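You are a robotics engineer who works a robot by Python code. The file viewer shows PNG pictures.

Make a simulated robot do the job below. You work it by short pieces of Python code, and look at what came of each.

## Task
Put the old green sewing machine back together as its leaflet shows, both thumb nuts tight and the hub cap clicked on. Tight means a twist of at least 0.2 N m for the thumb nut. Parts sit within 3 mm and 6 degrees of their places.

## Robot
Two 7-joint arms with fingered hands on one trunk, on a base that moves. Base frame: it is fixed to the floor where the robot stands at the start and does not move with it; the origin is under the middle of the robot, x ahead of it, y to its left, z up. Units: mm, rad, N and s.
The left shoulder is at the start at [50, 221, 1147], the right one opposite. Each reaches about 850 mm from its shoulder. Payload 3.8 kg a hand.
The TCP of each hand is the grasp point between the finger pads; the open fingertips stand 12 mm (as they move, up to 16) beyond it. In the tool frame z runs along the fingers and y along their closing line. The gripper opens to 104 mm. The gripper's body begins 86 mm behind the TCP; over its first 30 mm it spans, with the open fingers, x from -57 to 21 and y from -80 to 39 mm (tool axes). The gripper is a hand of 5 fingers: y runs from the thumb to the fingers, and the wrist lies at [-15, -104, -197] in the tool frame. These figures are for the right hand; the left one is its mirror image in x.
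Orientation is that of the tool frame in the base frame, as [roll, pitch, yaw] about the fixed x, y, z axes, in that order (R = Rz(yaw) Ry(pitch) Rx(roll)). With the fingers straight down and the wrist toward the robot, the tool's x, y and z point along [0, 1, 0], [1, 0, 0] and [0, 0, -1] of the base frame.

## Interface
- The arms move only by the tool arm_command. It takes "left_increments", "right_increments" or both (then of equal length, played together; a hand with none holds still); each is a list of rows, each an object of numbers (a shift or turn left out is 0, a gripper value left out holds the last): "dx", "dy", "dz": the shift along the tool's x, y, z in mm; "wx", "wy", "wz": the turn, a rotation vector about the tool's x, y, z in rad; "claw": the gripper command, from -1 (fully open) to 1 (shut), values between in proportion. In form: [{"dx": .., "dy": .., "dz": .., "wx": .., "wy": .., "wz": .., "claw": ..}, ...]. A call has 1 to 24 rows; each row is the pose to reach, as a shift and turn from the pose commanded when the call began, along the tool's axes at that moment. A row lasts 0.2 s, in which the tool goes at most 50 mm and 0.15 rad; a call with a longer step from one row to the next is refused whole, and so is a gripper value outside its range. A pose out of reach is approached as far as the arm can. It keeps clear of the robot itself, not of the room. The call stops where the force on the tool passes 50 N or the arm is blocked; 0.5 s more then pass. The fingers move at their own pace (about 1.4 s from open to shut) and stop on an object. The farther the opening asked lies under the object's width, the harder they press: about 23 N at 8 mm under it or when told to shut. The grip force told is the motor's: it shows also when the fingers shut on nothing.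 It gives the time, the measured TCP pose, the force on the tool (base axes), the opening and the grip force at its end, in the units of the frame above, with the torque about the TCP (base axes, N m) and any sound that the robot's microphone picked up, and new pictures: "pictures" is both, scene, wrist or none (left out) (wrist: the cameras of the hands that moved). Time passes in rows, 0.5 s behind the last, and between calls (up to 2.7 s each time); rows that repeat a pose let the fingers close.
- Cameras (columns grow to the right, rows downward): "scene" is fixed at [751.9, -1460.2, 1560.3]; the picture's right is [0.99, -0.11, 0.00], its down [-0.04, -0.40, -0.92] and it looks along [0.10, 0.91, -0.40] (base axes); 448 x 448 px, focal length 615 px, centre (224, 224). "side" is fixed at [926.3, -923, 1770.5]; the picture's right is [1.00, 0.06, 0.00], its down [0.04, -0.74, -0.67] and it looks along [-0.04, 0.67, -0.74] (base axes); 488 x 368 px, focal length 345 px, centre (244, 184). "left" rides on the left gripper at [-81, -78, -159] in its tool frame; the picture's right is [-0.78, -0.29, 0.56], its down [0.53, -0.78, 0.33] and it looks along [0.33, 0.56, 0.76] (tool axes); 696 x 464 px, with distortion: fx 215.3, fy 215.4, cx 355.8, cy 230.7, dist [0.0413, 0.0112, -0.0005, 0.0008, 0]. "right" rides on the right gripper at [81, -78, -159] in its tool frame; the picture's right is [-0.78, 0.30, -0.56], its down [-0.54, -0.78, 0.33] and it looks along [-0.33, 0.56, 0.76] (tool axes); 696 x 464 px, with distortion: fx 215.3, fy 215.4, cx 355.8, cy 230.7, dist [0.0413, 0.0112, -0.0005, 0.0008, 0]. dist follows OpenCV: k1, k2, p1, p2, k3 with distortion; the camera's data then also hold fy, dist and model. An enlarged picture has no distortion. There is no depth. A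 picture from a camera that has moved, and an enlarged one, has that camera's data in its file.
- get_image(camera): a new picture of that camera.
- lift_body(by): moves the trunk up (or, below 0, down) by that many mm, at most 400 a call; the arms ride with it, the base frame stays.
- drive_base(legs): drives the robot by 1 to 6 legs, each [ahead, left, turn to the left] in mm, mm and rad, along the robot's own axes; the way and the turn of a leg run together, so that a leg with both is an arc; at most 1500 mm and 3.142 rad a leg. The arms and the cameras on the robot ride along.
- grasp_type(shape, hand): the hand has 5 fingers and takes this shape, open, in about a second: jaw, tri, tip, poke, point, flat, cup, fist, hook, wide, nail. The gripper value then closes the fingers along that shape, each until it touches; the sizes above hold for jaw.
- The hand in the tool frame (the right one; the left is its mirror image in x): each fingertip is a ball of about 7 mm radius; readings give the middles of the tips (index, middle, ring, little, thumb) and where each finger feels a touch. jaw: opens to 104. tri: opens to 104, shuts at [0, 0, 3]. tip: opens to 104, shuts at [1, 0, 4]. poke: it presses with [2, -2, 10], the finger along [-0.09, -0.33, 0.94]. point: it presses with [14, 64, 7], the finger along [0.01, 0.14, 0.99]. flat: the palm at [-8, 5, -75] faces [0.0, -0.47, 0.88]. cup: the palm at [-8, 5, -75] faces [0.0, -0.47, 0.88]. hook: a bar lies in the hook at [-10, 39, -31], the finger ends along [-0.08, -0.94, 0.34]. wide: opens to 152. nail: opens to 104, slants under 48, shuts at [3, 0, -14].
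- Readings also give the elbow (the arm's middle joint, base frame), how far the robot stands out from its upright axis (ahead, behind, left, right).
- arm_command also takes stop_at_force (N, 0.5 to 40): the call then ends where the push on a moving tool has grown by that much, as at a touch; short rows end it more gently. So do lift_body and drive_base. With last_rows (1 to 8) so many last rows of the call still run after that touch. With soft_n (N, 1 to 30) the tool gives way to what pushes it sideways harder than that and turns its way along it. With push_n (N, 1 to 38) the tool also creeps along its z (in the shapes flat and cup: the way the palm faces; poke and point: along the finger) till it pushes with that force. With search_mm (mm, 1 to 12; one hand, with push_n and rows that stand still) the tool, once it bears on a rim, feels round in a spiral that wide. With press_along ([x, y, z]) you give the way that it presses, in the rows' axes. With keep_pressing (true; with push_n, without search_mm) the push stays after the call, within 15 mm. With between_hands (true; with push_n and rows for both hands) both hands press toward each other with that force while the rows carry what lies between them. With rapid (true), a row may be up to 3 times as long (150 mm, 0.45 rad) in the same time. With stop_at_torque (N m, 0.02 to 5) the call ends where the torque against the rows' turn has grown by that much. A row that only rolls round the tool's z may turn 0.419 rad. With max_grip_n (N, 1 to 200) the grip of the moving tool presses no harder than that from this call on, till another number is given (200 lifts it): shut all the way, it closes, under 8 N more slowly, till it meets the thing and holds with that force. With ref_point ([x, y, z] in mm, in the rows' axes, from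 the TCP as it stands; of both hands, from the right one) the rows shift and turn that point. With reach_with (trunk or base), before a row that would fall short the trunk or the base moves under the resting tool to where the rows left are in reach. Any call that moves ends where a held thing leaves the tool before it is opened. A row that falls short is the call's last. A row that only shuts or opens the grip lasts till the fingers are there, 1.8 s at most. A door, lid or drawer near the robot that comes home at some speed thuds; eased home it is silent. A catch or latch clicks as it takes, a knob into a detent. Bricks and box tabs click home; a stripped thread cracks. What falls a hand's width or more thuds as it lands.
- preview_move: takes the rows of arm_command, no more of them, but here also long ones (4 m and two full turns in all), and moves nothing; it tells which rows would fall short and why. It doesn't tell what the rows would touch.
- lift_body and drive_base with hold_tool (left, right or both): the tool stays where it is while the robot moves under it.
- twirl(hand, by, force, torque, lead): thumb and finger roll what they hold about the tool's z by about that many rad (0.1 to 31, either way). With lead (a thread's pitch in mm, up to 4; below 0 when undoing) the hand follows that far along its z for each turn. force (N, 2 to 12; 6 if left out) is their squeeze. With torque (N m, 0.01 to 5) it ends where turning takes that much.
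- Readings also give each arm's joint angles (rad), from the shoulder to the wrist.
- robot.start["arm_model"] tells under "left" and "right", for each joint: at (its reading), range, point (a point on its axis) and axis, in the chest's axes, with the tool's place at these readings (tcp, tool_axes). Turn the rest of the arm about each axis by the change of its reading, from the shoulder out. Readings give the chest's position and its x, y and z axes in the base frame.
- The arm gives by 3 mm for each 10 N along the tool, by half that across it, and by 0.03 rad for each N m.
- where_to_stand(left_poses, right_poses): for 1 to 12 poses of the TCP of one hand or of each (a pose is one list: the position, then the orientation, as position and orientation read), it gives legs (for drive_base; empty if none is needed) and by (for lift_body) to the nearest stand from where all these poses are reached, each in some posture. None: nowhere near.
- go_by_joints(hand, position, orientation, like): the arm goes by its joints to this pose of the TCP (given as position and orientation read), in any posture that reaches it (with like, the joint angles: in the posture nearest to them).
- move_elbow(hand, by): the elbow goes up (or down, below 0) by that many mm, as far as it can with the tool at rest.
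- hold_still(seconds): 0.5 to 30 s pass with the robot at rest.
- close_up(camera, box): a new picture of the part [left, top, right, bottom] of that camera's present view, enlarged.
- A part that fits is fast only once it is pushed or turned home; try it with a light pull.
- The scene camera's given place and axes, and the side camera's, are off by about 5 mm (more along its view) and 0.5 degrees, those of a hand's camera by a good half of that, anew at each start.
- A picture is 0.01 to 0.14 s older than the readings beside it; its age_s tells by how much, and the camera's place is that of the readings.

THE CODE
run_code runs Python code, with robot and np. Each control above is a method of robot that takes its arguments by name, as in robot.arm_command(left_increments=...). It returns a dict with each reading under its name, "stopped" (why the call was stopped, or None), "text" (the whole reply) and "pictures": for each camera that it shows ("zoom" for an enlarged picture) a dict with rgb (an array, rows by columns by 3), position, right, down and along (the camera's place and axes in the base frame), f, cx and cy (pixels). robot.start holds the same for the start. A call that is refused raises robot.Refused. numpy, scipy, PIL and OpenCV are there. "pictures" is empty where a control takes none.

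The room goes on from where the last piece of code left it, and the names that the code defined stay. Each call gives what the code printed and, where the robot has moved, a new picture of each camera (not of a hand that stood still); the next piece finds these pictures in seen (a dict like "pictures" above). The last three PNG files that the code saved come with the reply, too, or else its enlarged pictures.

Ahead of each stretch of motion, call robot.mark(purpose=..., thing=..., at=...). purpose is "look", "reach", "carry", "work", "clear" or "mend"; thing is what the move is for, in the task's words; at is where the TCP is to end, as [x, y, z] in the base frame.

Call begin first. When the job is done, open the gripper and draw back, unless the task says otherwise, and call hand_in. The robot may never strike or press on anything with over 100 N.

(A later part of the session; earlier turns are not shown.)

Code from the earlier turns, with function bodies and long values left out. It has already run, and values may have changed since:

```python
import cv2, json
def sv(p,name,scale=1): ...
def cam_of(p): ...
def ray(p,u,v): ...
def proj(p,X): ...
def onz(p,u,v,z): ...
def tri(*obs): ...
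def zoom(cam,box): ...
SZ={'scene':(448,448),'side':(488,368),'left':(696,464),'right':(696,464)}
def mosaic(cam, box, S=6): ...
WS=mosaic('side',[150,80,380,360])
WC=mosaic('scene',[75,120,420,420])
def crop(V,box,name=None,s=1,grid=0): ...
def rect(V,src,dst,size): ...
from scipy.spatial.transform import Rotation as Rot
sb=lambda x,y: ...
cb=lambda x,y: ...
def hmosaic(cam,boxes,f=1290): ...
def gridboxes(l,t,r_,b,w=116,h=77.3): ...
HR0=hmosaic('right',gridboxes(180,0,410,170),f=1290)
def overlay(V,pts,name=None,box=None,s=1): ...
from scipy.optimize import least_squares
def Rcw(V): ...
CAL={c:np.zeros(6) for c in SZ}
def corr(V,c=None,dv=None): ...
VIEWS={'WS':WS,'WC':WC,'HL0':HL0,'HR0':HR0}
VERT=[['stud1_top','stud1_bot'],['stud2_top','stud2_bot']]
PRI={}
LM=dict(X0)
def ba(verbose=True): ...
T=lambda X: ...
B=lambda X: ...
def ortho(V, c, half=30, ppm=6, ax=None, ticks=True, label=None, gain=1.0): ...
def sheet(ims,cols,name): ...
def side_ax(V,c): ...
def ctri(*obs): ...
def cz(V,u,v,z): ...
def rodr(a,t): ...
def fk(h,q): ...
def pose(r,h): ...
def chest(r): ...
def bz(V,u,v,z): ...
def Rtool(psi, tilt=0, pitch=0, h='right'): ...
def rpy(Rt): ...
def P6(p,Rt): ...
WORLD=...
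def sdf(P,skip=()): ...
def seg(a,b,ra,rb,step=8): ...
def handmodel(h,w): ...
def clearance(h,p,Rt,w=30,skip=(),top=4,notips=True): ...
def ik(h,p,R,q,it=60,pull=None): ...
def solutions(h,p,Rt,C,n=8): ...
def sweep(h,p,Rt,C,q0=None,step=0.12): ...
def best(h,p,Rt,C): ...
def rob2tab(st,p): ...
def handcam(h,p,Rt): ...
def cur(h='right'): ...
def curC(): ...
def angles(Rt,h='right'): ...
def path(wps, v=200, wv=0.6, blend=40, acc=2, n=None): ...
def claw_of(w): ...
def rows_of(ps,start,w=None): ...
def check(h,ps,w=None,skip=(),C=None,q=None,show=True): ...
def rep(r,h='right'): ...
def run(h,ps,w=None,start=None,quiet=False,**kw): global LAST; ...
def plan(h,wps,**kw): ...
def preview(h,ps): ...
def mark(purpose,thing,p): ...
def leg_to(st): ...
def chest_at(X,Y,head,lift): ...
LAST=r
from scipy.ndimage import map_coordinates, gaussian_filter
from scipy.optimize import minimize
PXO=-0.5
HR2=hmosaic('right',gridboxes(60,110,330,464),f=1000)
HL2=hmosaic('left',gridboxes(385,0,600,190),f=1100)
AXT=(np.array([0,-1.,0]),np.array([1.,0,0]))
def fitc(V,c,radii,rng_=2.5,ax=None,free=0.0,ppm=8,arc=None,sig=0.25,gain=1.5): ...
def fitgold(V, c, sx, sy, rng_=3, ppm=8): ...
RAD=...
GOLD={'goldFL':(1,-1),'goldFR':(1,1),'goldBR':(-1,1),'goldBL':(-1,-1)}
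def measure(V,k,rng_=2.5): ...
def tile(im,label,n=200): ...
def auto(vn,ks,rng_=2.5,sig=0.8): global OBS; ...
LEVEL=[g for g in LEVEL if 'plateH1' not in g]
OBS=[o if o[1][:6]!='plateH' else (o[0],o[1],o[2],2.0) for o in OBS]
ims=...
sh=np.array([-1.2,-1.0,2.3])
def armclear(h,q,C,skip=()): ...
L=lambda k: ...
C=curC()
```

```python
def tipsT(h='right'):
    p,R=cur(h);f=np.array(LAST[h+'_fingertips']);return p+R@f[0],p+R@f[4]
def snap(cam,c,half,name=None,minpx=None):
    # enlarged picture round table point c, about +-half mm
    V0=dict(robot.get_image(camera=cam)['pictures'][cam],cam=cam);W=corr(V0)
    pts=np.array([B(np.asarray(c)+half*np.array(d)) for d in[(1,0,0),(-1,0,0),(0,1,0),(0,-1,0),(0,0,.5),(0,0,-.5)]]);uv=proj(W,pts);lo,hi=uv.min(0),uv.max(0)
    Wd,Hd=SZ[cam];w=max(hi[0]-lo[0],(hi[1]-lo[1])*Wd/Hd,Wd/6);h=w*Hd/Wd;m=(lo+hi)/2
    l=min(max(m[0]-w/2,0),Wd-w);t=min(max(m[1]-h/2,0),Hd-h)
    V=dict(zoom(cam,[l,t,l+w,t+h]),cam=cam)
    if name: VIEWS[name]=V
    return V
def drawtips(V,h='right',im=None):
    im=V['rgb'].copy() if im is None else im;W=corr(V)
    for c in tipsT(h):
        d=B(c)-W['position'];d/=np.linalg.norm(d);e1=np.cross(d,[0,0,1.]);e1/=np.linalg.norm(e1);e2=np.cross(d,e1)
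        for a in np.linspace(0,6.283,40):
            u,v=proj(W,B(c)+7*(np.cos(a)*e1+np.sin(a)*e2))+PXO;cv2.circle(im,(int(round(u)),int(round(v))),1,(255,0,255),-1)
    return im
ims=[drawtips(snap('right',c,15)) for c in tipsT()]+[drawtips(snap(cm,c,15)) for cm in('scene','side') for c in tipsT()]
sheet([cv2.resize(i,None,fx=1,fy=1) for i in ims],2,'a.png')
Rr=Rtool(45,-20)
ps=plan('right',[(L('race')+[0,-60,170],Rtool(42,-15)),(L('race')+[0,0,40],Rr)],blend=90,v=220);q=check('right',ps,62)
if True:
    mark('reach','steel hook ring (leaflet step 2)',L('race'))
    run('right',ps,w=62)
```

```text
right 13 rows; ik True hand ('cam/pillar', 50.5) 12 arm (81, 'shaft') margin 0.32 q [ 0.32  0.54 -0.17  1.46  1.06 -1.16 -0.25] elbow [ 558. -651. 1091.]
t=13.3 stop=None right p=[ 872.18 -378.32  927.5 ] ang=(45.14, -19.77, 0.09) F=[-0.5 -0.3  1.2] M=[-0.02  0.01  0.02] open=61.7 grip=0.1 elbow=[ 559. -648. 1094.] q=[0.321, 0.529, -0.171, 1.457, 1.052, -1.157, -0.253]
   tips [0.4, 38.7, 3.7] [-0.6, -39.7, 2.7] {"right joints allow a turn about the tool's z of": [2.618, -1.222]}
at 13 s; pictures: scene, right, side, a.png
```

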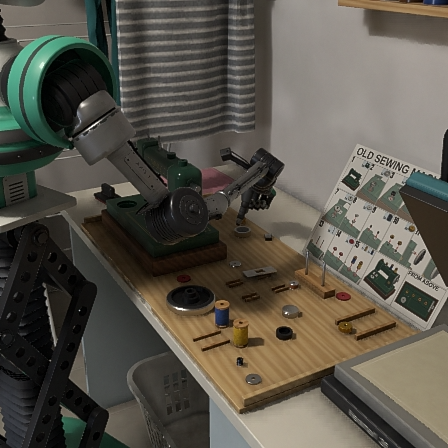

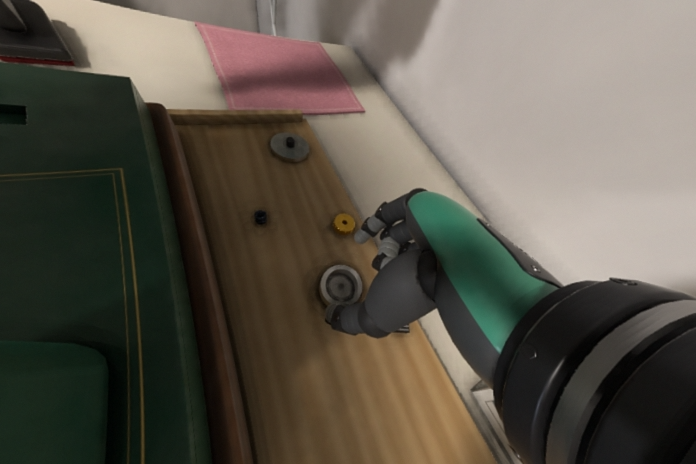

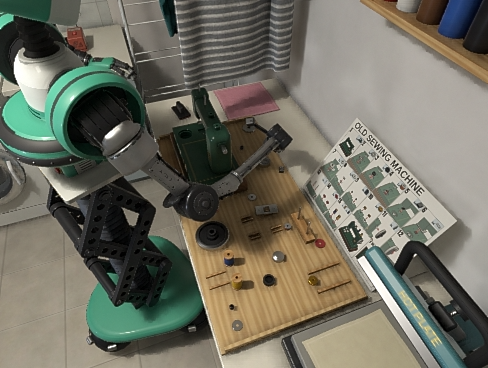

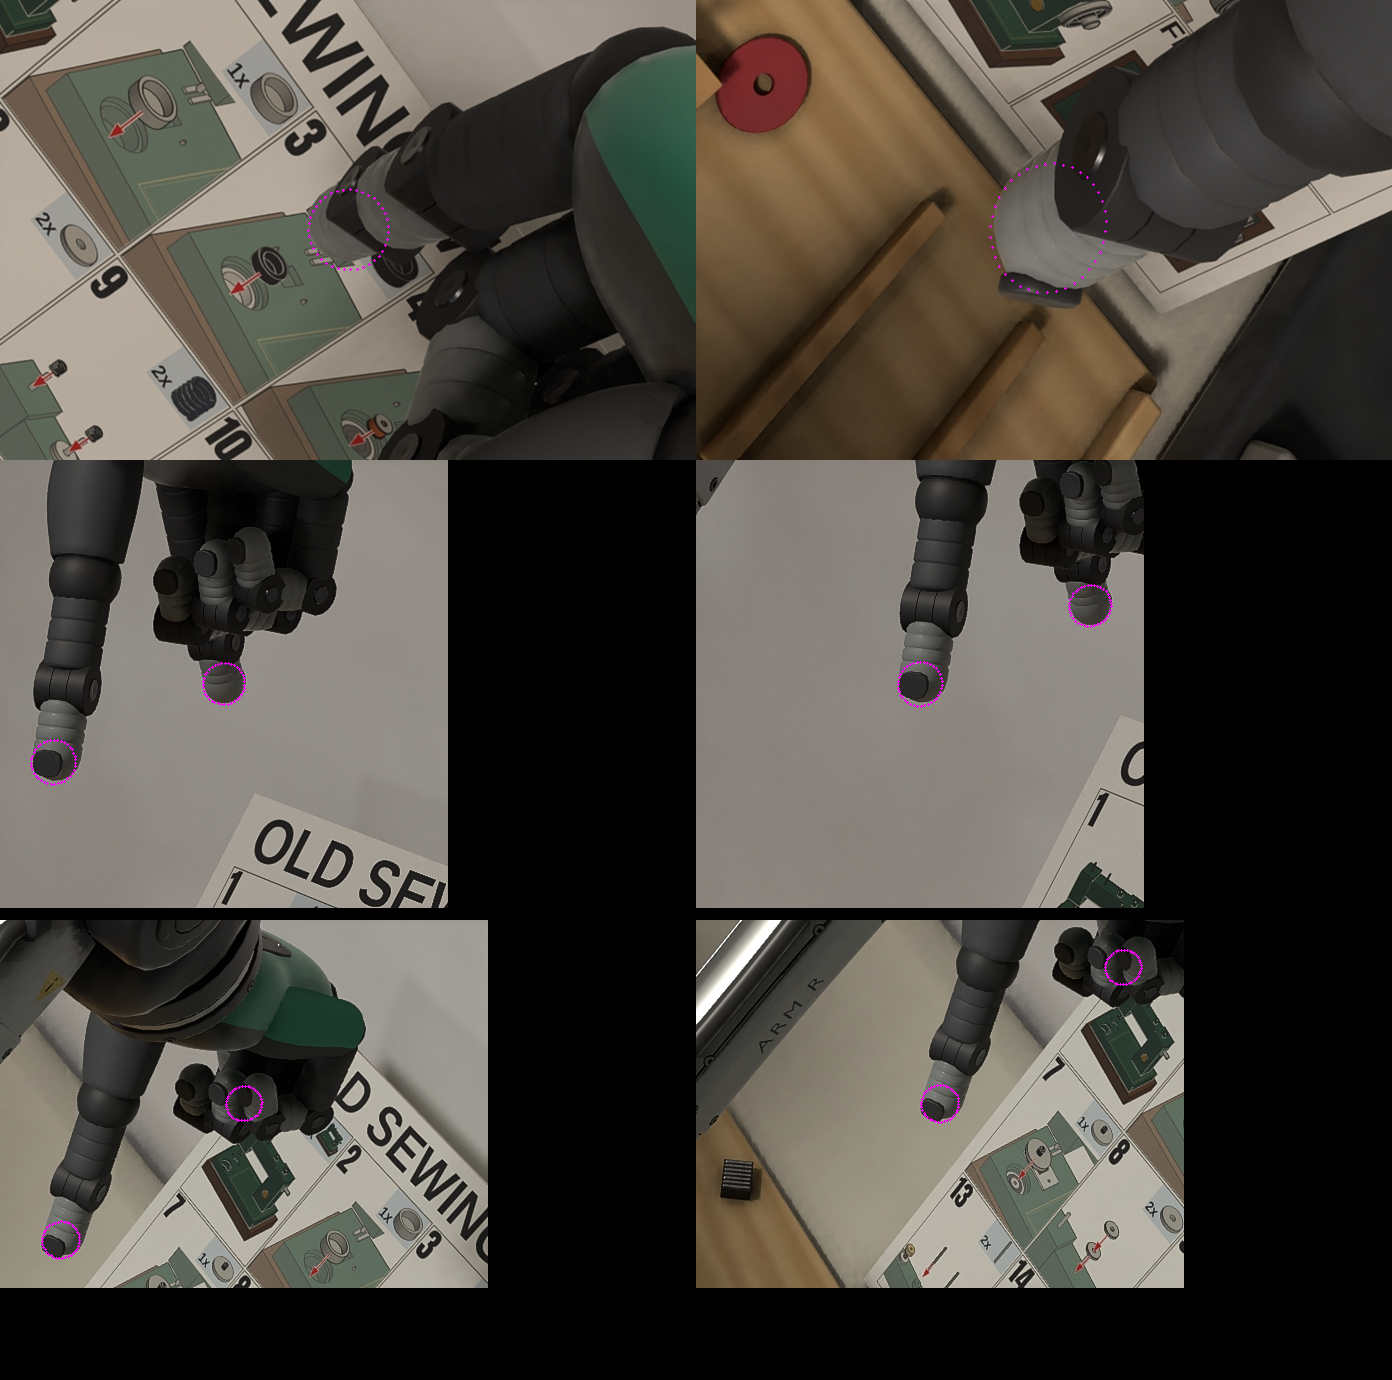

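```python
HR3=hmosaic('right',gridboxes(90,120,390,330),f=1200);VIEWS['HR3']=HR3
ims=auto('HR3',['race','nutA','goldBL'],2,1.0)
ba();print(VIEWS['HR3']['dv'].round(4))
ims+=auto('HR3',['race','nutA','goldBL'],1,1.0)
for k in('race','nutA','well','goldBL'):print(k,L(k).round(2))
sheet(ims,6,'a.png')
sheet([drawtips(snap('right',(tipsT()[0]+tipsT()[1])/2,45)),drawtips(snap('scene',L('race')+[0,0,20],30)),drawtips(snap('side',L('race')+[0,0,20],30)),ortho(HR3,L('springA'),15,15,gain=2)],2,'b.png')
```

```text
cost 23.224563411540185 183
[]
scene [-1.18  2.26  0.86] [-0.0043 -0.0042 -0.0038]
side [ 1.97  0.77 -3.5 ] [ 0.0076 -0.0013  0.0008]
left [-1.79  0.05 -5.76] [ 0.0001  0.0031 -0.0004]
right [-1.58  0.41  1.32] [-0.002   0.0088 -0.004 ]
[-1.338e-01  7.450e-02 -3.030e-02 -1.000e-04 -3.000e-04 -0.000e+00]
race [ 871.38 -378.15  887.39]
nutA [ 907.73 -309.61  886.52]
well [ 623.74 -192.6   942.42]
goldBL [ 740.1  -247.32  942.54]
at 13 s; pictures: a.png, b.png
```

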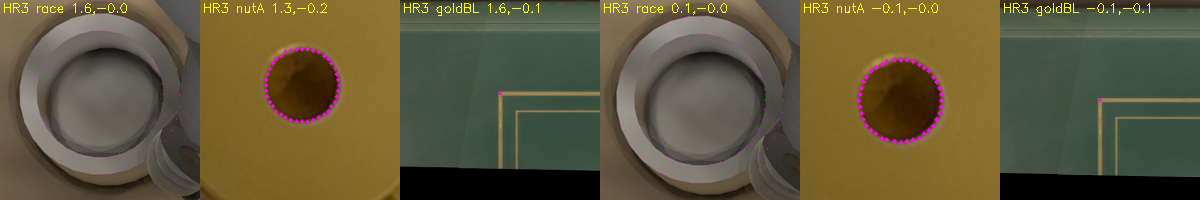

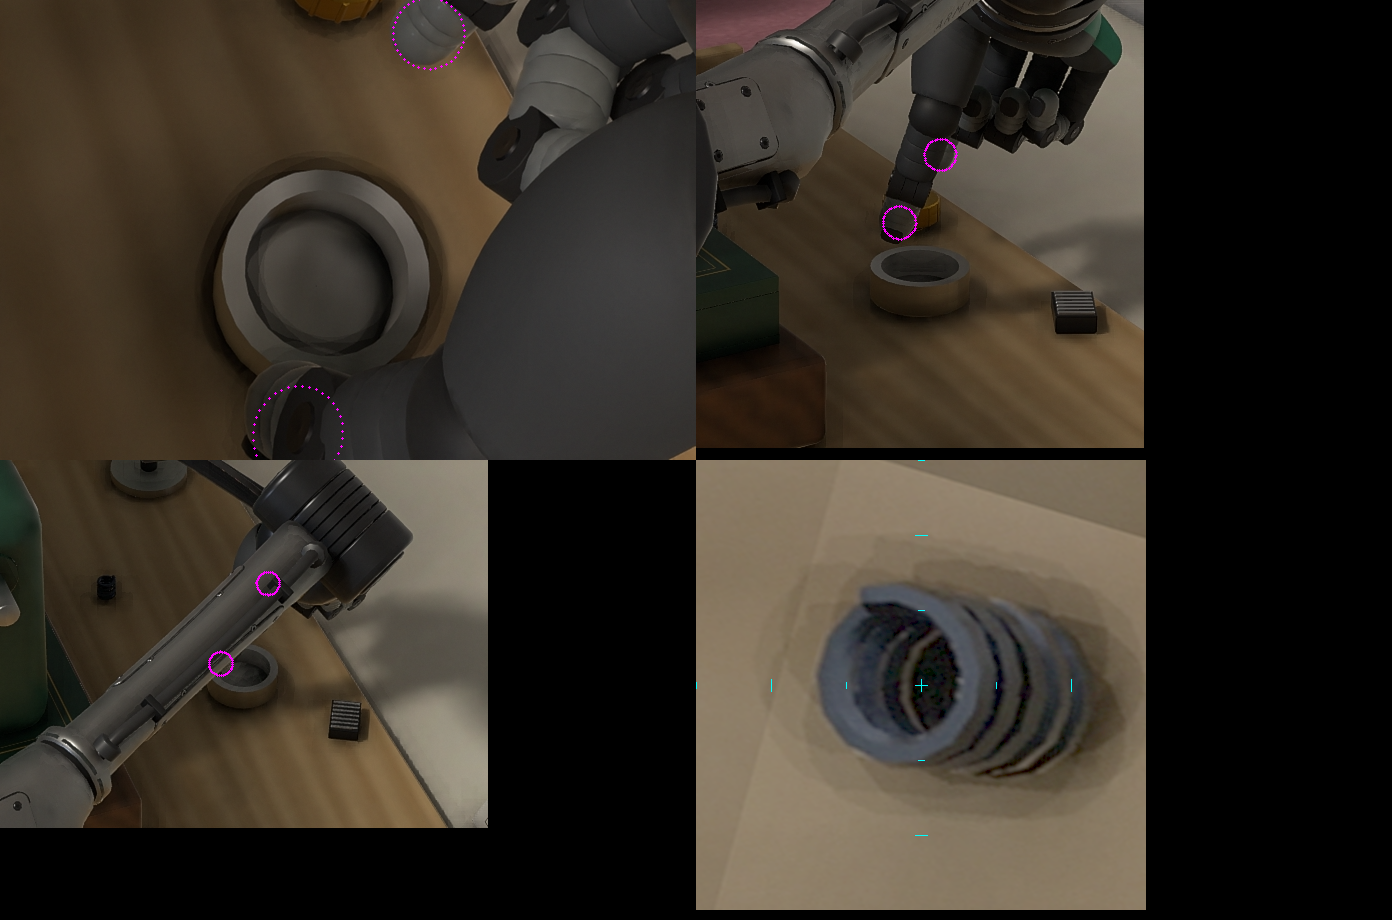

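```python
def tcp_for(G,Rt,off=(0,0,3.2)): return np.asarray(G,float)-Rt@np.array(off,float)
def grip(h='right',n=12,w=0,**kw):
    global LAST
    LAST=robot.arm_command(**{h+'_increments':[{'claw':claw_of(w)}]},max_grip_n=n,**kw);rep(LAST,h);return LAST
ps=plan('right',[(tcp_for(L('race')+[0,0,-2],Rr),Rr)],v=90);check('right',ps,62)
run('right',ps)
print((tipsT()[0]+tipsT()[1])/2-L('race'))
```

```text
right 5 rows; ik True hand ('index/board', 18.0) 4 arm (74, 'shaft') margin 0.85 q [ 0.31  0.5  -0.18  1.35  1.06 -1.09 -0.34] elbow [ 554. -641. 1086.]
t=14.8 stop=None right p=[ 871.48 -378.68  888.4 ] ang=(45.07, -20.28, -0.02) F=[-0.   0.4  0.6] M=[-0.01  0.02 -0.02] open=61.7 grip=0.1 elbow=[ 555. -643. 1084.] q=[0.309, 0.497, -0.182, 1.358, 1.066, -1.091, -0.339]
   tips [0.4, 38.7, 3.7] [-0.6, -39.7, 2.7] {"right joints allow a turn about the tool's z of": [2.618, -1.047]}
[-0.96736475 -0.16392493 -2.02905389]
at 15 s; pictures: scene, right, side
```

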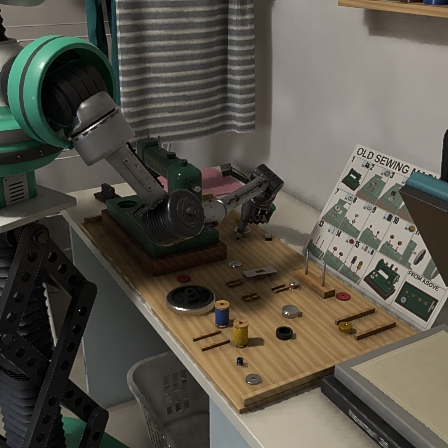

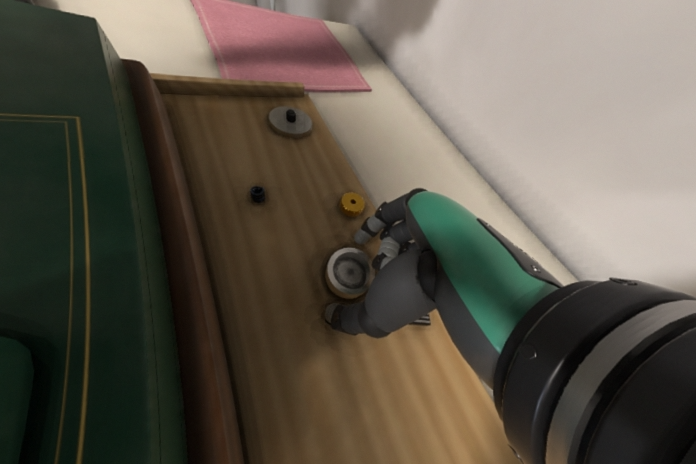

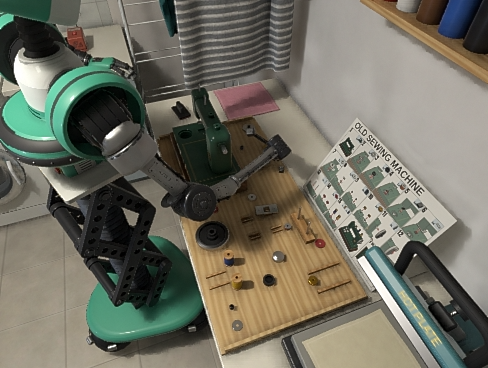

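```python
V=snap('right',L('race'),40,'HR4');ims=auto('HR4',['race'],1.5,1.0)
grip(n=12)
V=snap('right',L('race'),40);c,_,im=fitc(V,L('race'),RAD['race'],2,arc=[(40,260)])
print(c,L('race'),tipsT())
sheet([drawtips(V),im,drawtips(snap('scene',L('race'),30)),ims[0]],2,'a.png')
```

```text
t=16.7 stop=None right p=[ 871.43 -378.54  888.  ] ang=(45.07, -20.28, -0.02) F=[-0.5  0.2  0.3] M=[ 0.02 -0.04 -0.01] open=36.9 grip=12.7 elbow=[ 555. -643. 1084.] q=[0.309, 0.497, -0.182, 1.358, 1.065, -1.091, -0.339]
   tips [1.6, 24.7, 3.6] [-0.1, -27.6, 2.3] {'right_mean force': [0.02, -0.12, -0.02], 'right_touch': [[-0.2, 20.5, 3.9], None, None, None, [1.1, -23.1, 3.2]], "right joints allow a turn about the tool's z of": [2.618, -1.047]}
[ 871.81235772 -378.59025904  887.39300038] [ 871.37861319 -378.149626    887.39300038] (array([ 886.93107564, -359.11823233,  885.16842977]), array([ 851.43985428, -397.58666902,  885.81849526]))
at 17 s; pictures: scene, right, side, a.png
```

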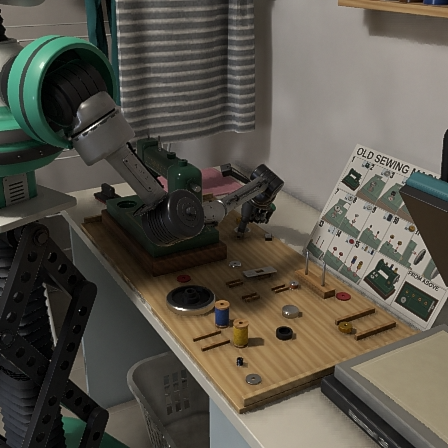

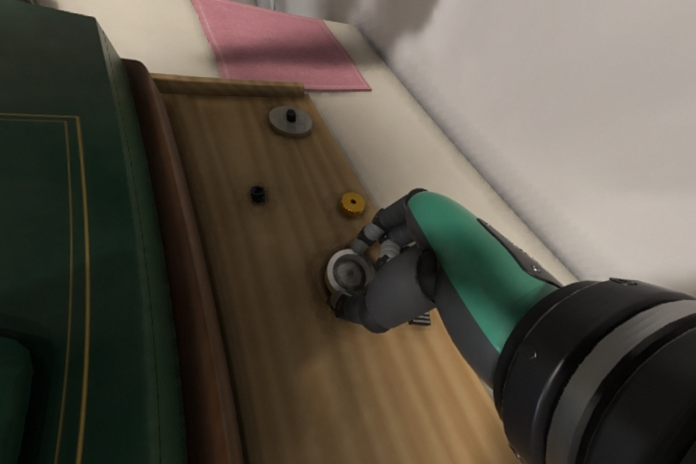

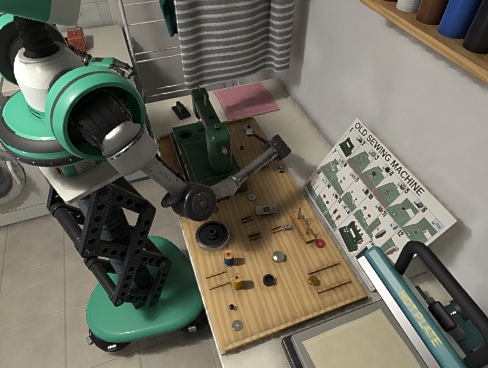

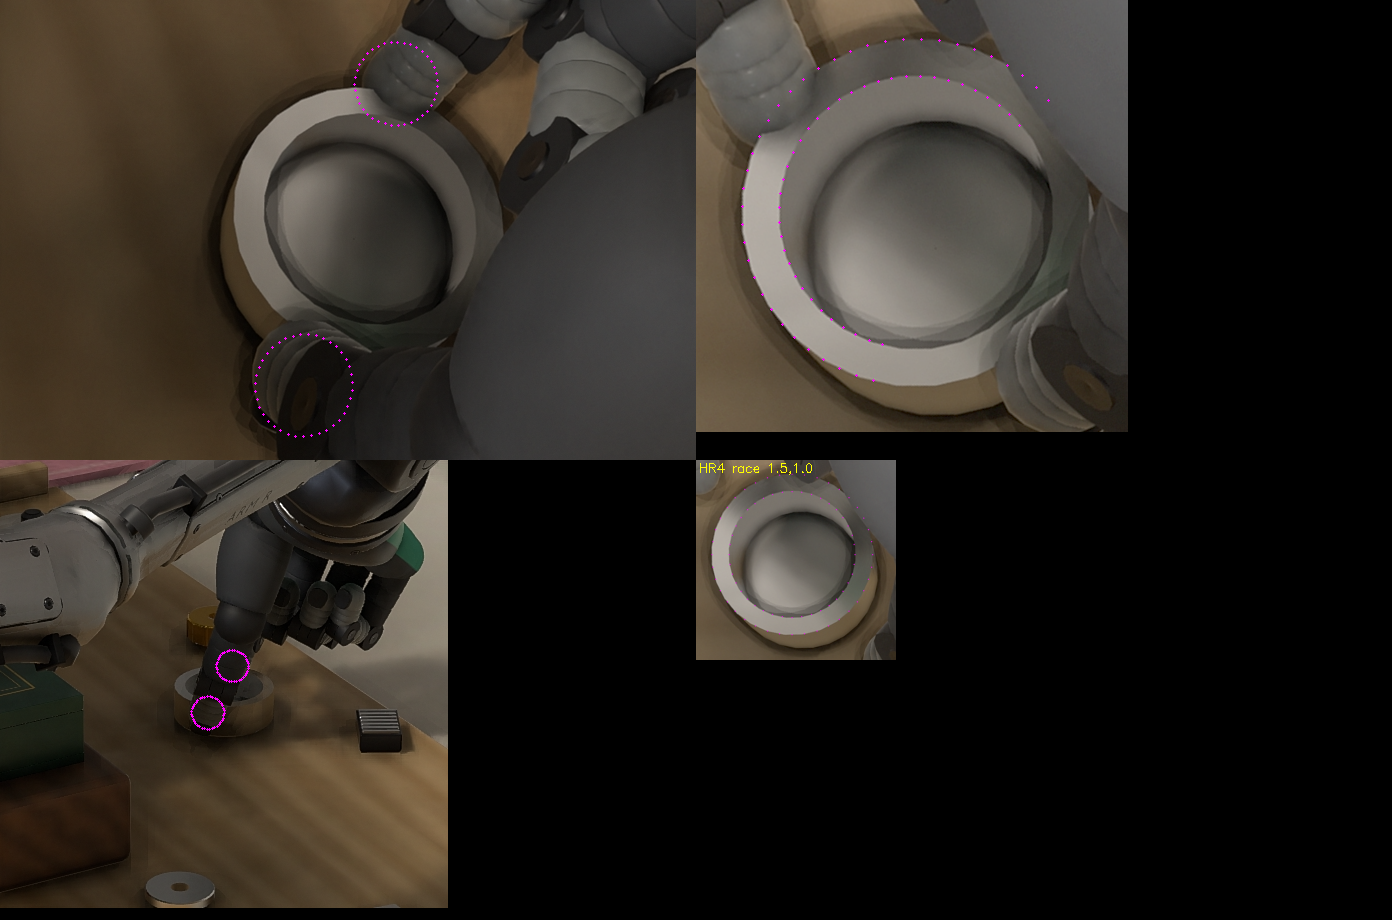

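```python
TC={}
for h in('left','right'):
    V0=robot.start['pictures'][h];TC[h]=Rcw(V0).T@(pose(robot.start,h)[0]-V0['position'])
def corr(V,c=None,dv=None):
    c=np.array(CAL[V['cam']] if c is None else c)
    if dv is None: dv=V.get('dv')
    if dv is not None and V['cam'] in TC: c=c+np.r_[dv[:3]-np.cross(dv[3:],TC[V['cam']]),dv[3:]]
    R=Rcw(V); R2=R@Rot.from_rotvec(c[3:]).as_matrix()
    W=dict(V); W['position']=np.array(V['position'])+R@c[:3]; W['right'],W['down'],W['along']=R2.T; return W
import inspect
def ba(verbose=True):
    names=sorted({o[1] for o in OBS}); cams=list(SZ); hv=[v for v in VIEWS if VIEWS[v]['cam'] in('left','right') and any(o[0]==v for o in OBS)]
    x0=np.concatenate([CAL[c] for c in cams]+[VIEWS[v].get('dv',np.zeros(6)) for v in hv]+[LM[n] for n in names])
    ni={n:i for i,n in enumerate(names)}; off=6*(len(cams)+len(hv)); byv={}
    for o in OBS: byv.setdefault(o[0],[]).append(o)
    VL={v:{k:x for k,x in VIEWS[v].items() if k!='rgb'} for v in byv}
    def res(x,detail=False):
        X=x[off:].reshape(-1,3); r=[];d=[]
        for i,c in enumerate(cams): r.append(x[6*i:6*i+6]/([4,4,6,.008,.008,.008] if c in('scene','side') else [2,2,3,.005,.005,.005]))
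        for j,v in enumerate(hv): r.append(x[24+6*j:30+6*j]/np.array([SP]*3+[SR]*3))
        for v,os_ in byv.items():
            V=VL[v];i=cams.index(V['cam']);dv=x[24+6*hv.index(v):30+6*hv.index(v)] if v in hv else np.zeros(6)
            W=corr(V,x[6*i:6*i+6],dv); e=proj(W,X[[ni[o[1]] for o in os_]])-np.array([o[2] for o in os_])
            r.append((e/np.array([o[3] for o in os_])[:,None]).ravel()); d+=[(v,o[1],ee.round(1)) for o,ee in zip(os_,e) if np.linalg.norm(ee)>2*o[3]]
        for g in LEVEL:
            z=np.array([X[ni[n],2] for n in g if n in ni])
            if len(z): r.append((z-z.mean())/0.1)
        for a,b in VERT: r.append((X[ni[a],:2]-X[ni[b],:2])/0.2)
        for n,(p,s) in PRI.items(): r.append((X[ni[n]]-p)/s)
        return d if detail else np.concatenate(r)
    s=least_squares(res,x0,loss='soft_l1',f_scale=2,x_scale='jac',max_nfev=15)
    for i,c in enumerate(cams): CAL[c]=s.x[6*i:6*i+6]
    for j,v in enumerate(hv): VIEWS[v]['dv']=s.x[24+6*j:30+6*j]
    for n in names: LM[n]=s.x[off:].reshape(-1,3)[ni[n]]
    if verbose:
        print('cost',round(s.cost,1),len(s.fun)-len(s.x),res(s.x,True))
        for c in cams: print(c,CAL[c][:3].round(2),CAL[c][3:].round(4))
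        for v in hv[-4:]: print(v,VIEWS[v]['dv'][:3].round(2),VIEWS[v]['dv'][3:].round(4))
SP,SR=0.3,0.001
ba();print(L('race'),L('well'))
Rw=Rtool(-15,-20)
ps=plan('right',[([871,-378,1000],Rr),([815,-380,1190],Rtool(35,-20)),([610,-310,1190],Rtool(5,-20)),([595,-205,1040],Rw),(L('well')+[-2,0,32],Rw)],blend=70,v=220);q=check('right',ps,40,skip=('board','table'))
print([ (int(p[0]),int(p[1]),int(p[2])) for p,R in ps]);preview('right',ps)
```

```text
cost 32.2 185 []
scene [-1.82  2.55  1.72] [-0.0041 -0.004  -0.004 ]
side [ 1.25  0.91 -2.76] [ 0.0079 -0.0009  0.0006]
left [-1.88  0.31 -5.76] [ 0.      0.0031 -0.0003]
right [-2.18  0.72  1.42] [-0.0014  0.0089 -0.0036]
HR2 [ 0.31 -0.16  0.07] [0.0002 0.0012 0.0006]
HL2 [ 0.19 -0.21 -0.23] [ 0.001   0.001  -0.0001]
HR3 [ 0.09 -0.3   0.07] [0.0001 0.0001 0.    ]
HR4 [-0.39  0.74 -0.09] [0. 0. 0.]
[ 871.38621354 -377.67015285  887.30102265] [ 623.7211727  -192.29879072  942.33663049]
right 20 rows; ik False hand ('index/head', 5.9) 19 arm (47, 'pillar') margin 0.0 q [ 1.07  0.36 -1.71  2.07  0.33 -1.82  2.46] elbow [ 660. -531. 1182.]
[(871, -378, 902), (871, -378, 931), (869, -378, 974), (864, -378, 1017), (853, -378, 1059), (841, -379, 1101), (827, -378, 1141), (806, -375, 1170), (776, -366, 1186), (738, -353, 1190), (697, -339, 1190), (657, -325, 1188), (627, -307, 1177), (609, -287, 1155), (603, -263, 1123), (599, -238, 1087), (597, -214, 1051), (605, -200, 1013), (616, -194, 987), (621, -192, 974)]
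right hand would fall short: row 11, 12, 13, 14, 15, 16, 17, 18 (row 11: joint 4 at its end (1 is at the shoulder); short by 5.0 mm and 0.017 rad; another posture of the arm reaches the last pose; with reach_with the robot looks for a place from which the rows are in reach)
right fingertips at the last pose, as now bent (base frame): [[671.0, 78.0, 972.0], [647.0, 45.0, 1023.0], [647.0, 28.0, 1024.0], [647.0, 15.0, 1026.0], [619.0, 69.0, 972.0]]
at 17 s; pictures: scene, side
```

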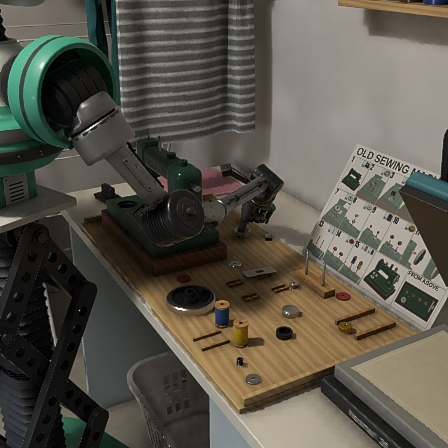

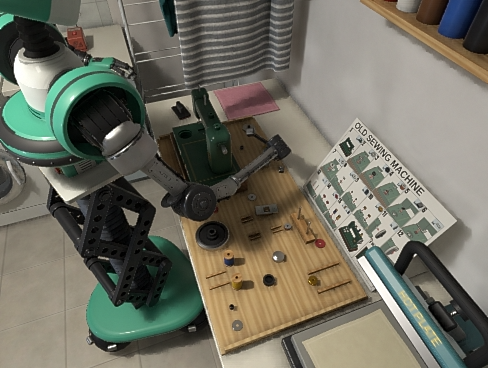

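```python
Rw=Rtool(-15,-20)
ps=plan('right',[([871,-378,990],Rr),([820,-310,1195],Rtool(35,-20)),([620,-215,1195],Rtool(5,-20)),([603,-195,1040],Rw),(L('well')+[-5,0,32],Rw)],blend=70,v=220);q=check('right',ps,40,skip=('board','table'))
print([(clearance('right',p,R,40,top=1)[0]) for p,R in ps]);preview('right',ps)
```

```text
right 20 rows; ik True hand ('index/head', 8.9) 19 arm (43, 'pillar') margin 0.0 q [ 1.    0.36 -1.66  2.07  0.27 -1.84  2.41] elbow [ 651. -535. 1167.]
[('index/board', 31.9), ('cam/pillar', 52.0), ('cam/pillar', 72.0), ('cam/pillar', 98.7), ('thumb/pillar', 94.9), ('tips/pillar', 86.6), ('tips/pillar', 89.9), ('tips/arm', 98.5), ('tips/boss1', 93.8), ('tips/stud2', 70.3), ('tips/stud2', 51.7), ('tips/stud2', 53.4), ('tips/stud1', 53.8), ('tips/stud1', 47.2), ('tips/head', 36.5), ('index/head', 18.0), ('index/head', 20.0), ('index/head', 16.9), ('index/head', 11.1), ('index/head', 8.9)]
every row is in reach
right fingertips at the last pose, as now bent (base frame): [[668.0, 76.0, 972.0], [644.0, 44.0, 1023.0], [644.0, 27.0, 1024.0], [645.0, 13.0, 1026.0], [617.0, 68.0, 972.0]]
at 17 s; pictures: scene, side
```

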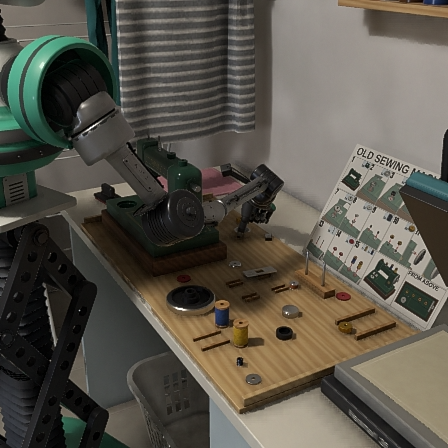

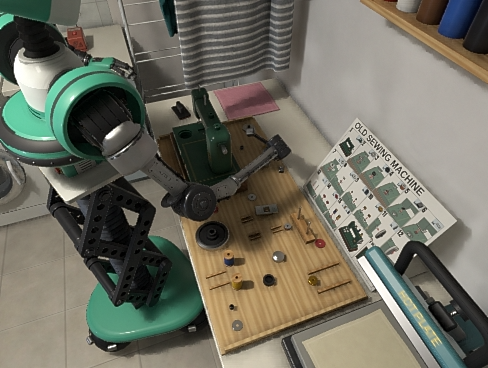

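```python
p,R=cur();HELD=dict(c=R.T@(c-p),n=R.T@np.array([0,0,1.]));print(HELD)
ps=plan('right',[([871,-378,990],Rr),([820,-310,1195],Rtool(35,-20)),([615,-215,1195],Rtool(5,-20)),([598,-195,1040],Rw),(L('well')+[-6,0,32],Rw)],blend=70,v=200);check('right',ps,40,skip=('board','table'))
mark('carry','steel hook ring into the well',L('well')+[0,0,12])
run('right',ps)
V=snap('right',L('well')+[0,0,15],55,'HR5')
sheet([drawtips(V),snap('left',L('well')+[20,0,50],60)['rgb'],drawtips(snap('scene',L('well')+[20,0,50],40)),drawtips(snap('side',L('well')+[20,0,50],40))],2,'a.png')
```

```text
{'c': array([-0.4931591 ,  0.23628791,  0.46477344]), 'n': array([ 3.46652545e-01, -3.82088319e-04, -9.37993532e-01])}
right 22 rows; ik True hand ('index/head', 9.9) 21 arm (44, 'pillar') margin 0.0 q [ 1.03  0.36 -1.68  2.07  0.29 -1.84  2.44] elbow [ 655. -532. 1172.]
t=21.7 stop=None right p=[ 616.72 -191.36  974.  ] ang=(-15.26, -20.05, -0.19) F=[-0.2  0.4 -0.7] M=[-0.01  0.01  0.04] open=36.8 grip=12.1 elbow=[ 657. -529. 1173.] q=[1.033, 0.346, -1.686, 2.065, 0.3, -1.836, 2.449]
   tips [1.6, 24.7, 3.6] [-0.1, -27.6, 2.3] {'right_touch': [[0.0, 20.1, 5.0], None, None, None, [1.4, -23.1, 2.5]], "right joints allow a turn about the tool's z of": [0.698, -6.283]}
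at 22 s; pictures: scene, right, side, a.png
```

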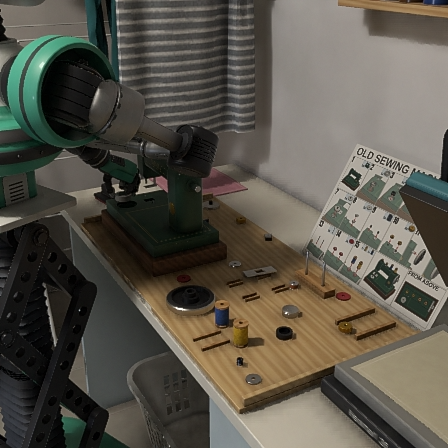

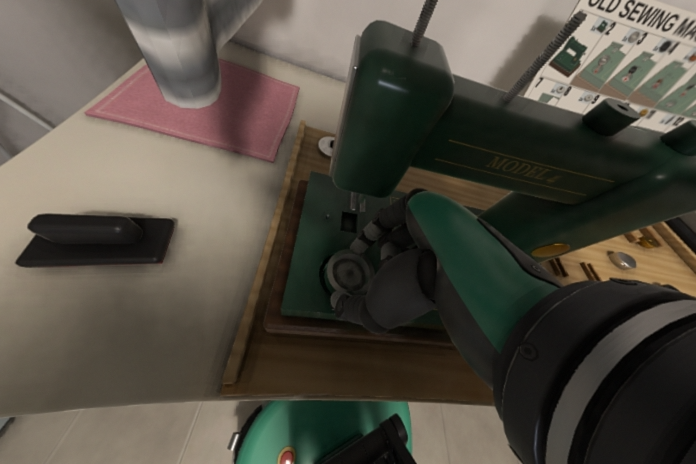

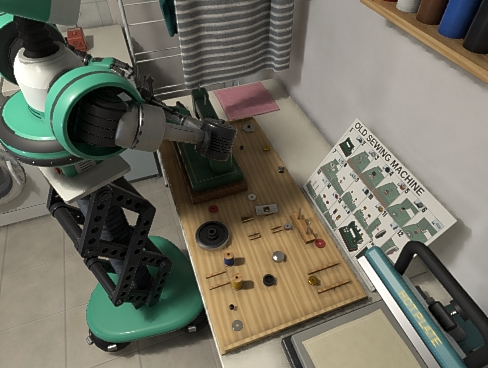

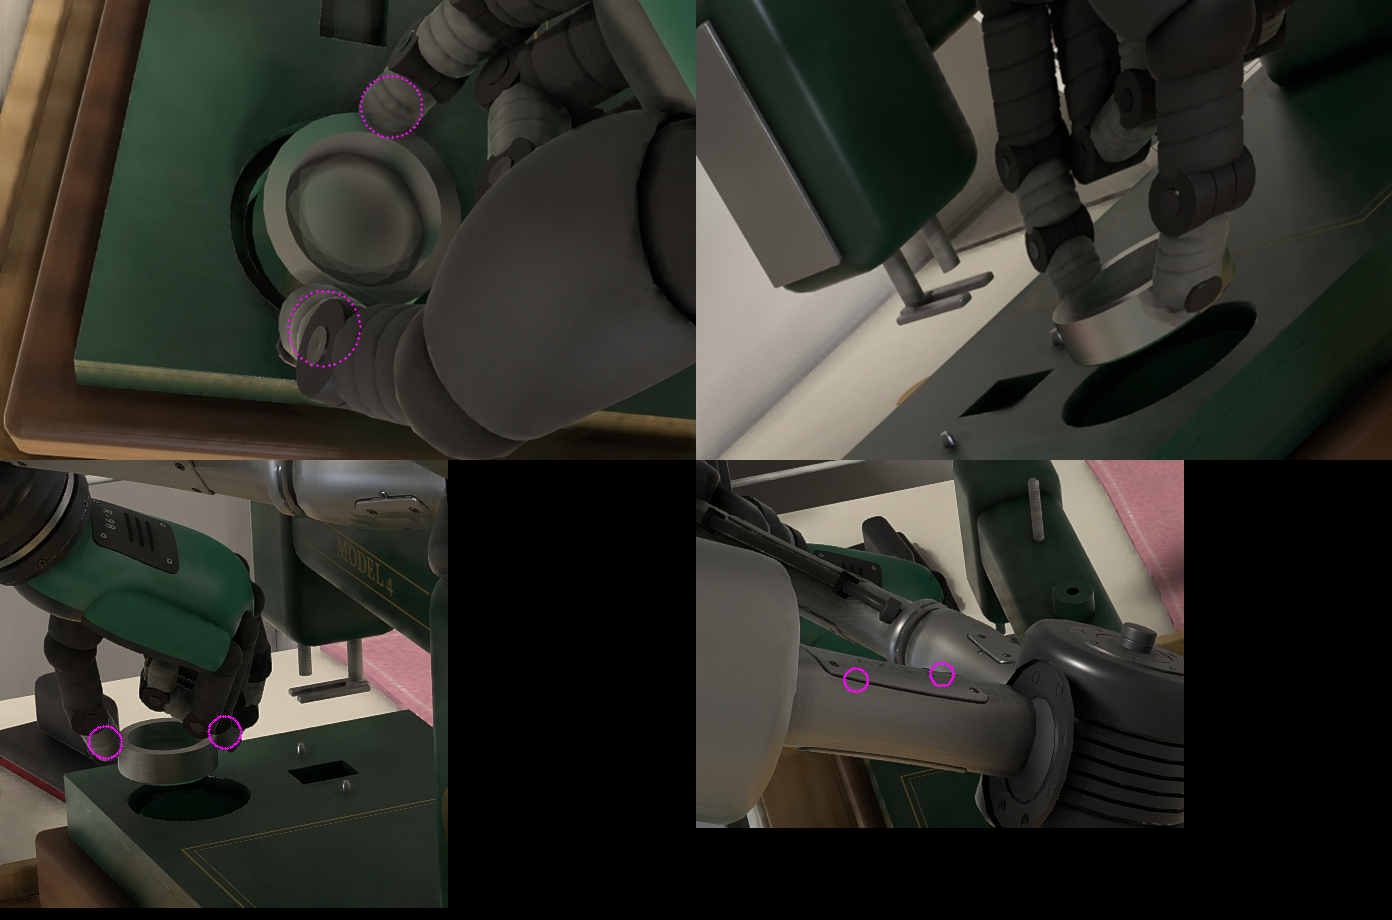

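```python
def grads(V,s):
    key=('g',s)
    if key not in V:
        f=255*(V['rgb'].astype(float)/255)**(1/1.8)
        V[key]=np.concatenate([np.stack([gaussian_filter(f[...,k],s,order=o) for k in range(3)],-1) for o in((0,1),(1,0))],-1).astype(np.float32)*s
    return V[key]
def basis(n):
    n=np.asarray(n,float)/np.linalg.norm(n);a=np.cross(n,[0,1.,0] if abs(n[1])<.9 else [0,0,1.]);a/=np.linalg.norm(a);return a,np.cross(n,a),n
def occluded(W,P,hand='right',pad=1.0):
    p,R=cur(hand);f=np.array(LAST[hand+'_fingertips']);w=f[0,1]-f[4,1]-14;S,Lb=handmodel(hand,w);S=S[~np.isin(Lb,['cam','wrist','flange'])];Cc=p+S[:,:3]@R.T;o=T(W['position'])
    D=P-o;Ln=np.linalg.norm(D,axis=1);D=D/Ln[:,None];t=(Cc-o)@D.T;d2=((Cc-o)**2).sum(1)[:,None]-t**2
    return ((d2<(S[:,3:4]+pad)**2)&(t<Ln[None,:]+3)).any(0)
def circ_pts(W,c,n,model,N=90,hand='right'):
    a,b,n=basis(n);th=np.linspace(0,2*np.pi,N,endpoint=False);e=np.cos(th)[:,None]*a+np.sin(th)[:,None]*b;tn=-np.sin(th)[:,None]*a+np.cos(th)[:,None]*b;o=T(W['position']);Q=[];Tn=[]
    for r,hh,vis in model:
        P=c+hh*n+r*e;v=o-P;v/=np.linalg.norm(v,axis=1)[:,None];fac=(v*e).sum(1);up=(v@n)>0
        if vis=='top': m=up|(fac>0)
        elif vis=='hole': m=up
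        elif vis=='bot': m=(~up)|(fac>0.02)
        elif vis=='all': m=np.ones(N,bool)
        else:  # floor edge seen through an opening (radius, height)
            s=(vis[1]-hh)/(v@n);X=P+v*s[:,None]-c-vis[1]*n;m=up&(np.linalg.norm(X,axis=1)<vis[0]-.7)
        if hand: m=m&~occluded(W,P,hand)
        Q.append(np.c_[r*np.cos(th),r*np.sin(th),np.full(N,hh)][m]);Tn.append(np.c_[-np.sin(th),np.cos(th),0*th][m])
    return np.concatenate(Q),np.concatenate(Tn)
def escore(V,W,P,Tn,s,sh=(0,0)):
    if len(P)==0: return 0.
    uv=proj(W,B(P));t=proj(W,B(P+0.1*Tn))-uv;t/=np.linalg.norm(t,axis=1)[:,None]+1e-9;uv=uv+PXO+sh;g=grads(V,s)
    x=np.clip(uv[:,0],0,g.shape[1]-1.001);y=np.clip(uv[:,1],0,g.shape[0]-1.001);i=y.astype(int);j=x.astype(int);fy=(y-i)[:,None];fx=(x-j)[:,None]
    G=g[i,j]*(1-fx)*(1-fy)+g[i,j+1]*fx*(1-fy)+g[i+1,j]*(1-fx)*fy+g[i+1,j+1]*fx*fy
    return np.sqrt(np.linalg.norm(G[:,:3]*t[:,1:2]-G[:,3:]*t[:,0:1],axis=1)+.05).sum()
def nm(f,x0,st): return minimize(f,x0,method='Nelder-Mead',options=dict(initial_simplex=np.r_[[x0],x0+np.diag(st)],xatol=.004,fatol=1e-4,maxfev=1500)).x
def draw(V,P,col=(255,0,255),sh=(0,0),im=None):
    if im is None: im=(255*(V['rgb']/255.)**(1/1.6)).astype(np.uint8)
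    if len(P):
        for u,v in proj(corr(V),B(P))+PXO+sh: cv2.circle(im,(int(round(u*16)),int(round(v*16))),10,col,-1,cv2.LINE_AA,4)
    return im
def anchor(V,c,n,model,mask=None,hand='right',rng_=5,pts=None):
    # image shift that puts a known feature on its edges
    W=corr(V)
    if pts is None: Q,Tn=circ_pts(W,c,n,model,hand=hand);M=np.array(basis(n));P=c+Q@M;Tn=Tn@M
    else: P,Tn=pts
    if mask is not None: m=mask(W,P);P,Tn=P[m],Tn[m]
    g=np.arange(-rng_,rng_+.1,1.);s0=np.array(max(((x,y) for x in g for y in g),key=lambda s:escore(V,W,P,Tn,1.5,s)))
    V['sh']=nm(lambda s:-escore(V,W,P,Tn,1.1,s),s0,[.5,.5]);V['anch']=P;return V['sh']
def fit3d(Vs,c,n,model,tilt=True,hand='right',sig=(2.5,1.2),fixz=False,name=None,pts=None):
    Ws=[corr(V) for V in Vs];M=np.array(basis(n)) if pts is None else np.asarray(n);c=np.asarray(c,float)
    Q=[circ_pts(W,c,n,model,hand=hand) if pts is None else pts(W) for W in Ws];full=np.zeros(6);idx=[0,1]+([] if fixz else [2])+([3,4] if tilt else [])+([5] if pts is not None else [])
    def ps(x):
        y=full.copy();y[idx]=x;return c+y[:3],Rot.from_rotvec(y[3:]*0.05).as_matrix().T@M
    def f(x,s):
        cc,MM=ps(x);return -sum(escore(V,W,cc+q@MM,t@MM,s,V.get('sh',(0,0))) for V,W,(q,t) in zip(Vs,Ws,Q))
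    x=np.zeros(len(idx))
    for s in sig: x=nm(lambda x:f(x,s),x,np.full(len(x),.25*s))
    x=nm(lambda x:f(x,sig[-1]),x,np.full(len(x),.15))
    cc,MM=ps(x);ims=[]
    for V,(q,t) in zip(Vs,Q):
        im=draw(V,cc+q@MM,sh=V.get('sh',(0,0)))
        if 'anch' in V: draw(V,V['anch'],(0,255,255),V['sh'],im)
        ims.append(im)
    if name: sheet(ims,2,name)
    return cc,(MM[2] if pts is None else MM),ims
def behind_cyl(c,r,h):
    def m(W,P):
        o=T(W['position']);ok=np.ones(len(P),bool)
        for z in np.linspace(c[2]-h,c[2],8):
            X=P+(o-P)*((z-P[:,2])/(o[2]-P[:,2]))[:,None];ok&=~((np.linalg.norm(X[:,:2]-c[:2],axis=1)<r+1)&(z>P[:,2]))
        return ok
    return m
UP=np.array([0,0,1.])
MOD={'race':[(21.7,0,'top'),(17.0,0,'hole'),(21.7,-15,'bot')]}
def heldnow(h='right'):
    p,R=cur(h);return p+R@HELD['c'],R@HELD['n']
c0,n0=heldnow();Vs=[snap(cm,L('well')+[0,0,12],35) for cm in('right','left','scene')]
for V in Vs: print(V['cam'],anchor(V,L('well'),UP,[(26.8,0,'hole')],behind_cyl(c0,21.7,15)))
c1,n1,_=fit3d(Vs,c0,n0,MOD['race'],name='a.png');print(c0,n0,c1,n1,c1-L('well'))
```

```text
right [-6.45203739  0.57128352]
left [-3.7197981   3.29505448]
scene [0.23292047 0.22475729]
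[ 616.86650597 -191.71693652  973.39350672] [0.00393954 0.00306919 0.99998753] [ 616.23571616 -190.94963371  972.93227627] [ 0.00418728 -0.01421422  0.99989021] [-7.48545654  1.349157   30.59564579]
at 22 s; pictures: a.png
```

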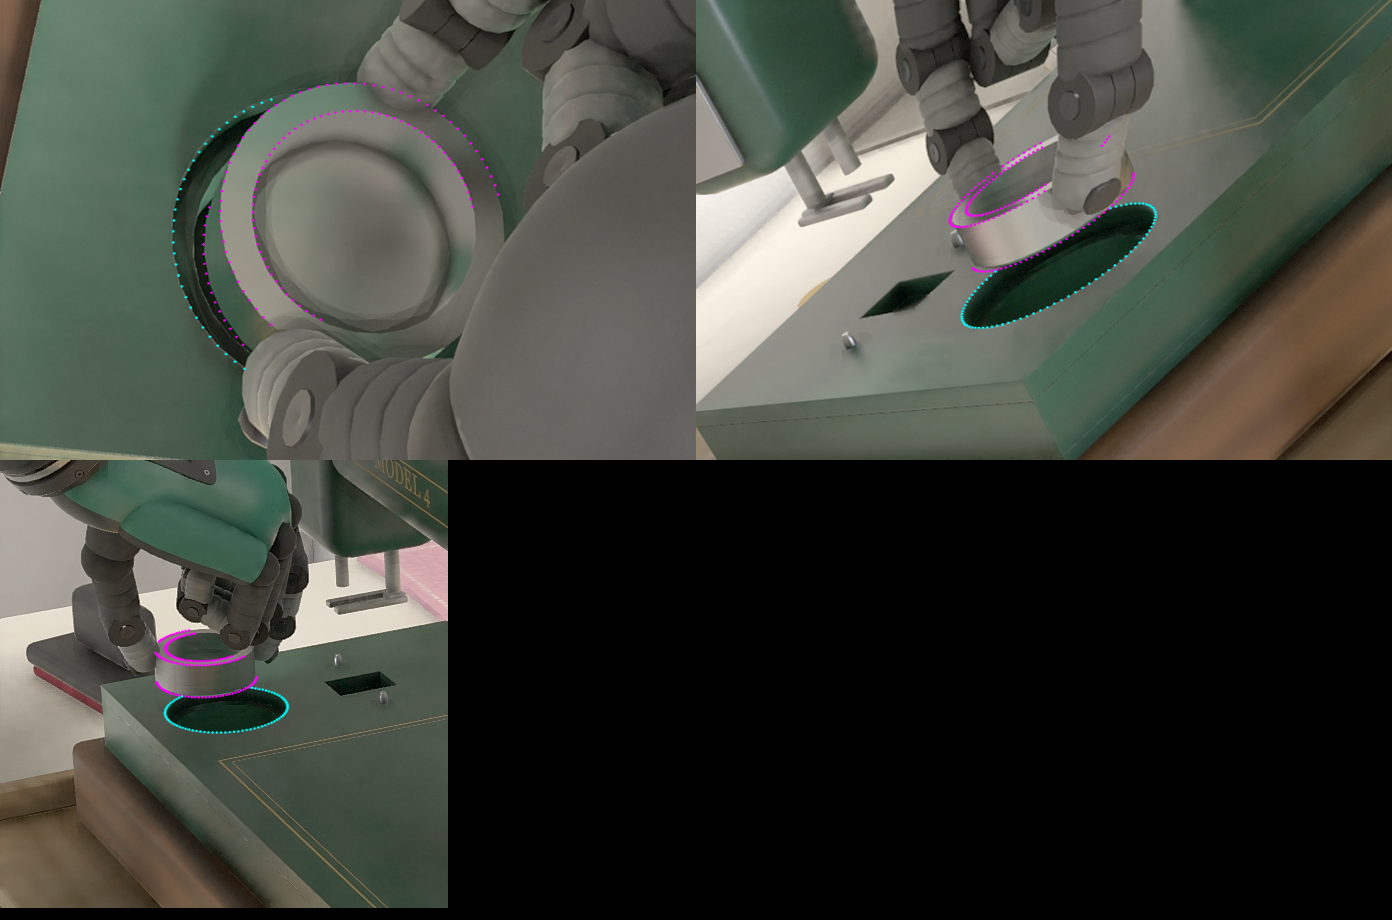

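```python
def nudge(dp,h='right',v=60,w=None,drot=None,via=None,n=None,**kw):
    p,R=cur(h);R2=R if drot is None else Rot.from_rotvec(drot).as_matrix()@R
    wps=([(p+np.array(via,float),R2)] if via is not None else [])+[(p+np.array(dp,float),R2)]
    return run(h,plan(h,wps,v=v,blend=15,n=n),w=w,**kw)
def sethold(c,n,h='right'):
    p,R=cur(h);HELD.update(c=R.T@(c-p),n=R.T@n)
sethold(c1,n1)
d=L('well')+[0,0,11]-c1
nudge(d,via=[d[0],d[1],d[2]*0.5],v=50,stop_at_force=6)
def look_well(model,r,hh,cams=('right','left','scene')):
    c0,n0=heldnow();Vs=[snap(cm,L('well')+[0,0,8],35) for cm in cams]
    for V in Vs: print(V['cam'],anchor(V,L('well'),UP,[(26.8,0,'hole')],behind_cyl(c0,r,hh),rng_=8).round(1),end=' ')
    c1,n1,_=fit3d(Vs,c0,n0,model,name='a.png');print('\npred',(c0-L('well')).round(2),'fit',(c1-L('well')).round(2),n1.round(3));return c1,n1,Vs
c1,n1,Vs=look_well(MOD['race'][:2],21.7,15)
```

```text
t=23.1 stop=None right p=[ 624.54 -192.69  954.3 ] ang=(-15.26, -20.05, -0.19) F=[-0.1  0.2 -1.1] M=[-0.02  0.01 -0.03] open=36.8 grip=12.2 elbow=[ 657. -535. 1169.] q=[1.012, 0.36, -1.705, 2.023, 0.269, -1.784, 2.449]
   tips [1.6, 24.7, 3.6] [-0.1, -27.6, 2.3] {'right_touch': [[-0.3, 19.9, 4.6], None, None, None, [0.5, -24.2, 3.2]], "right joints allow a turn about the tool's z of": [0.698, -6.283]}
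right [ 9.4 -1.3] left [-3.4  2.8] scene [-0.2  0.6] 
pred [ 0.33  0.02 10.9 ] fit [-0.39  0.36 12.03] [ 0.012 -0.014  1.   ]
at 23 s; pictures: scene, right, side, a.png
```

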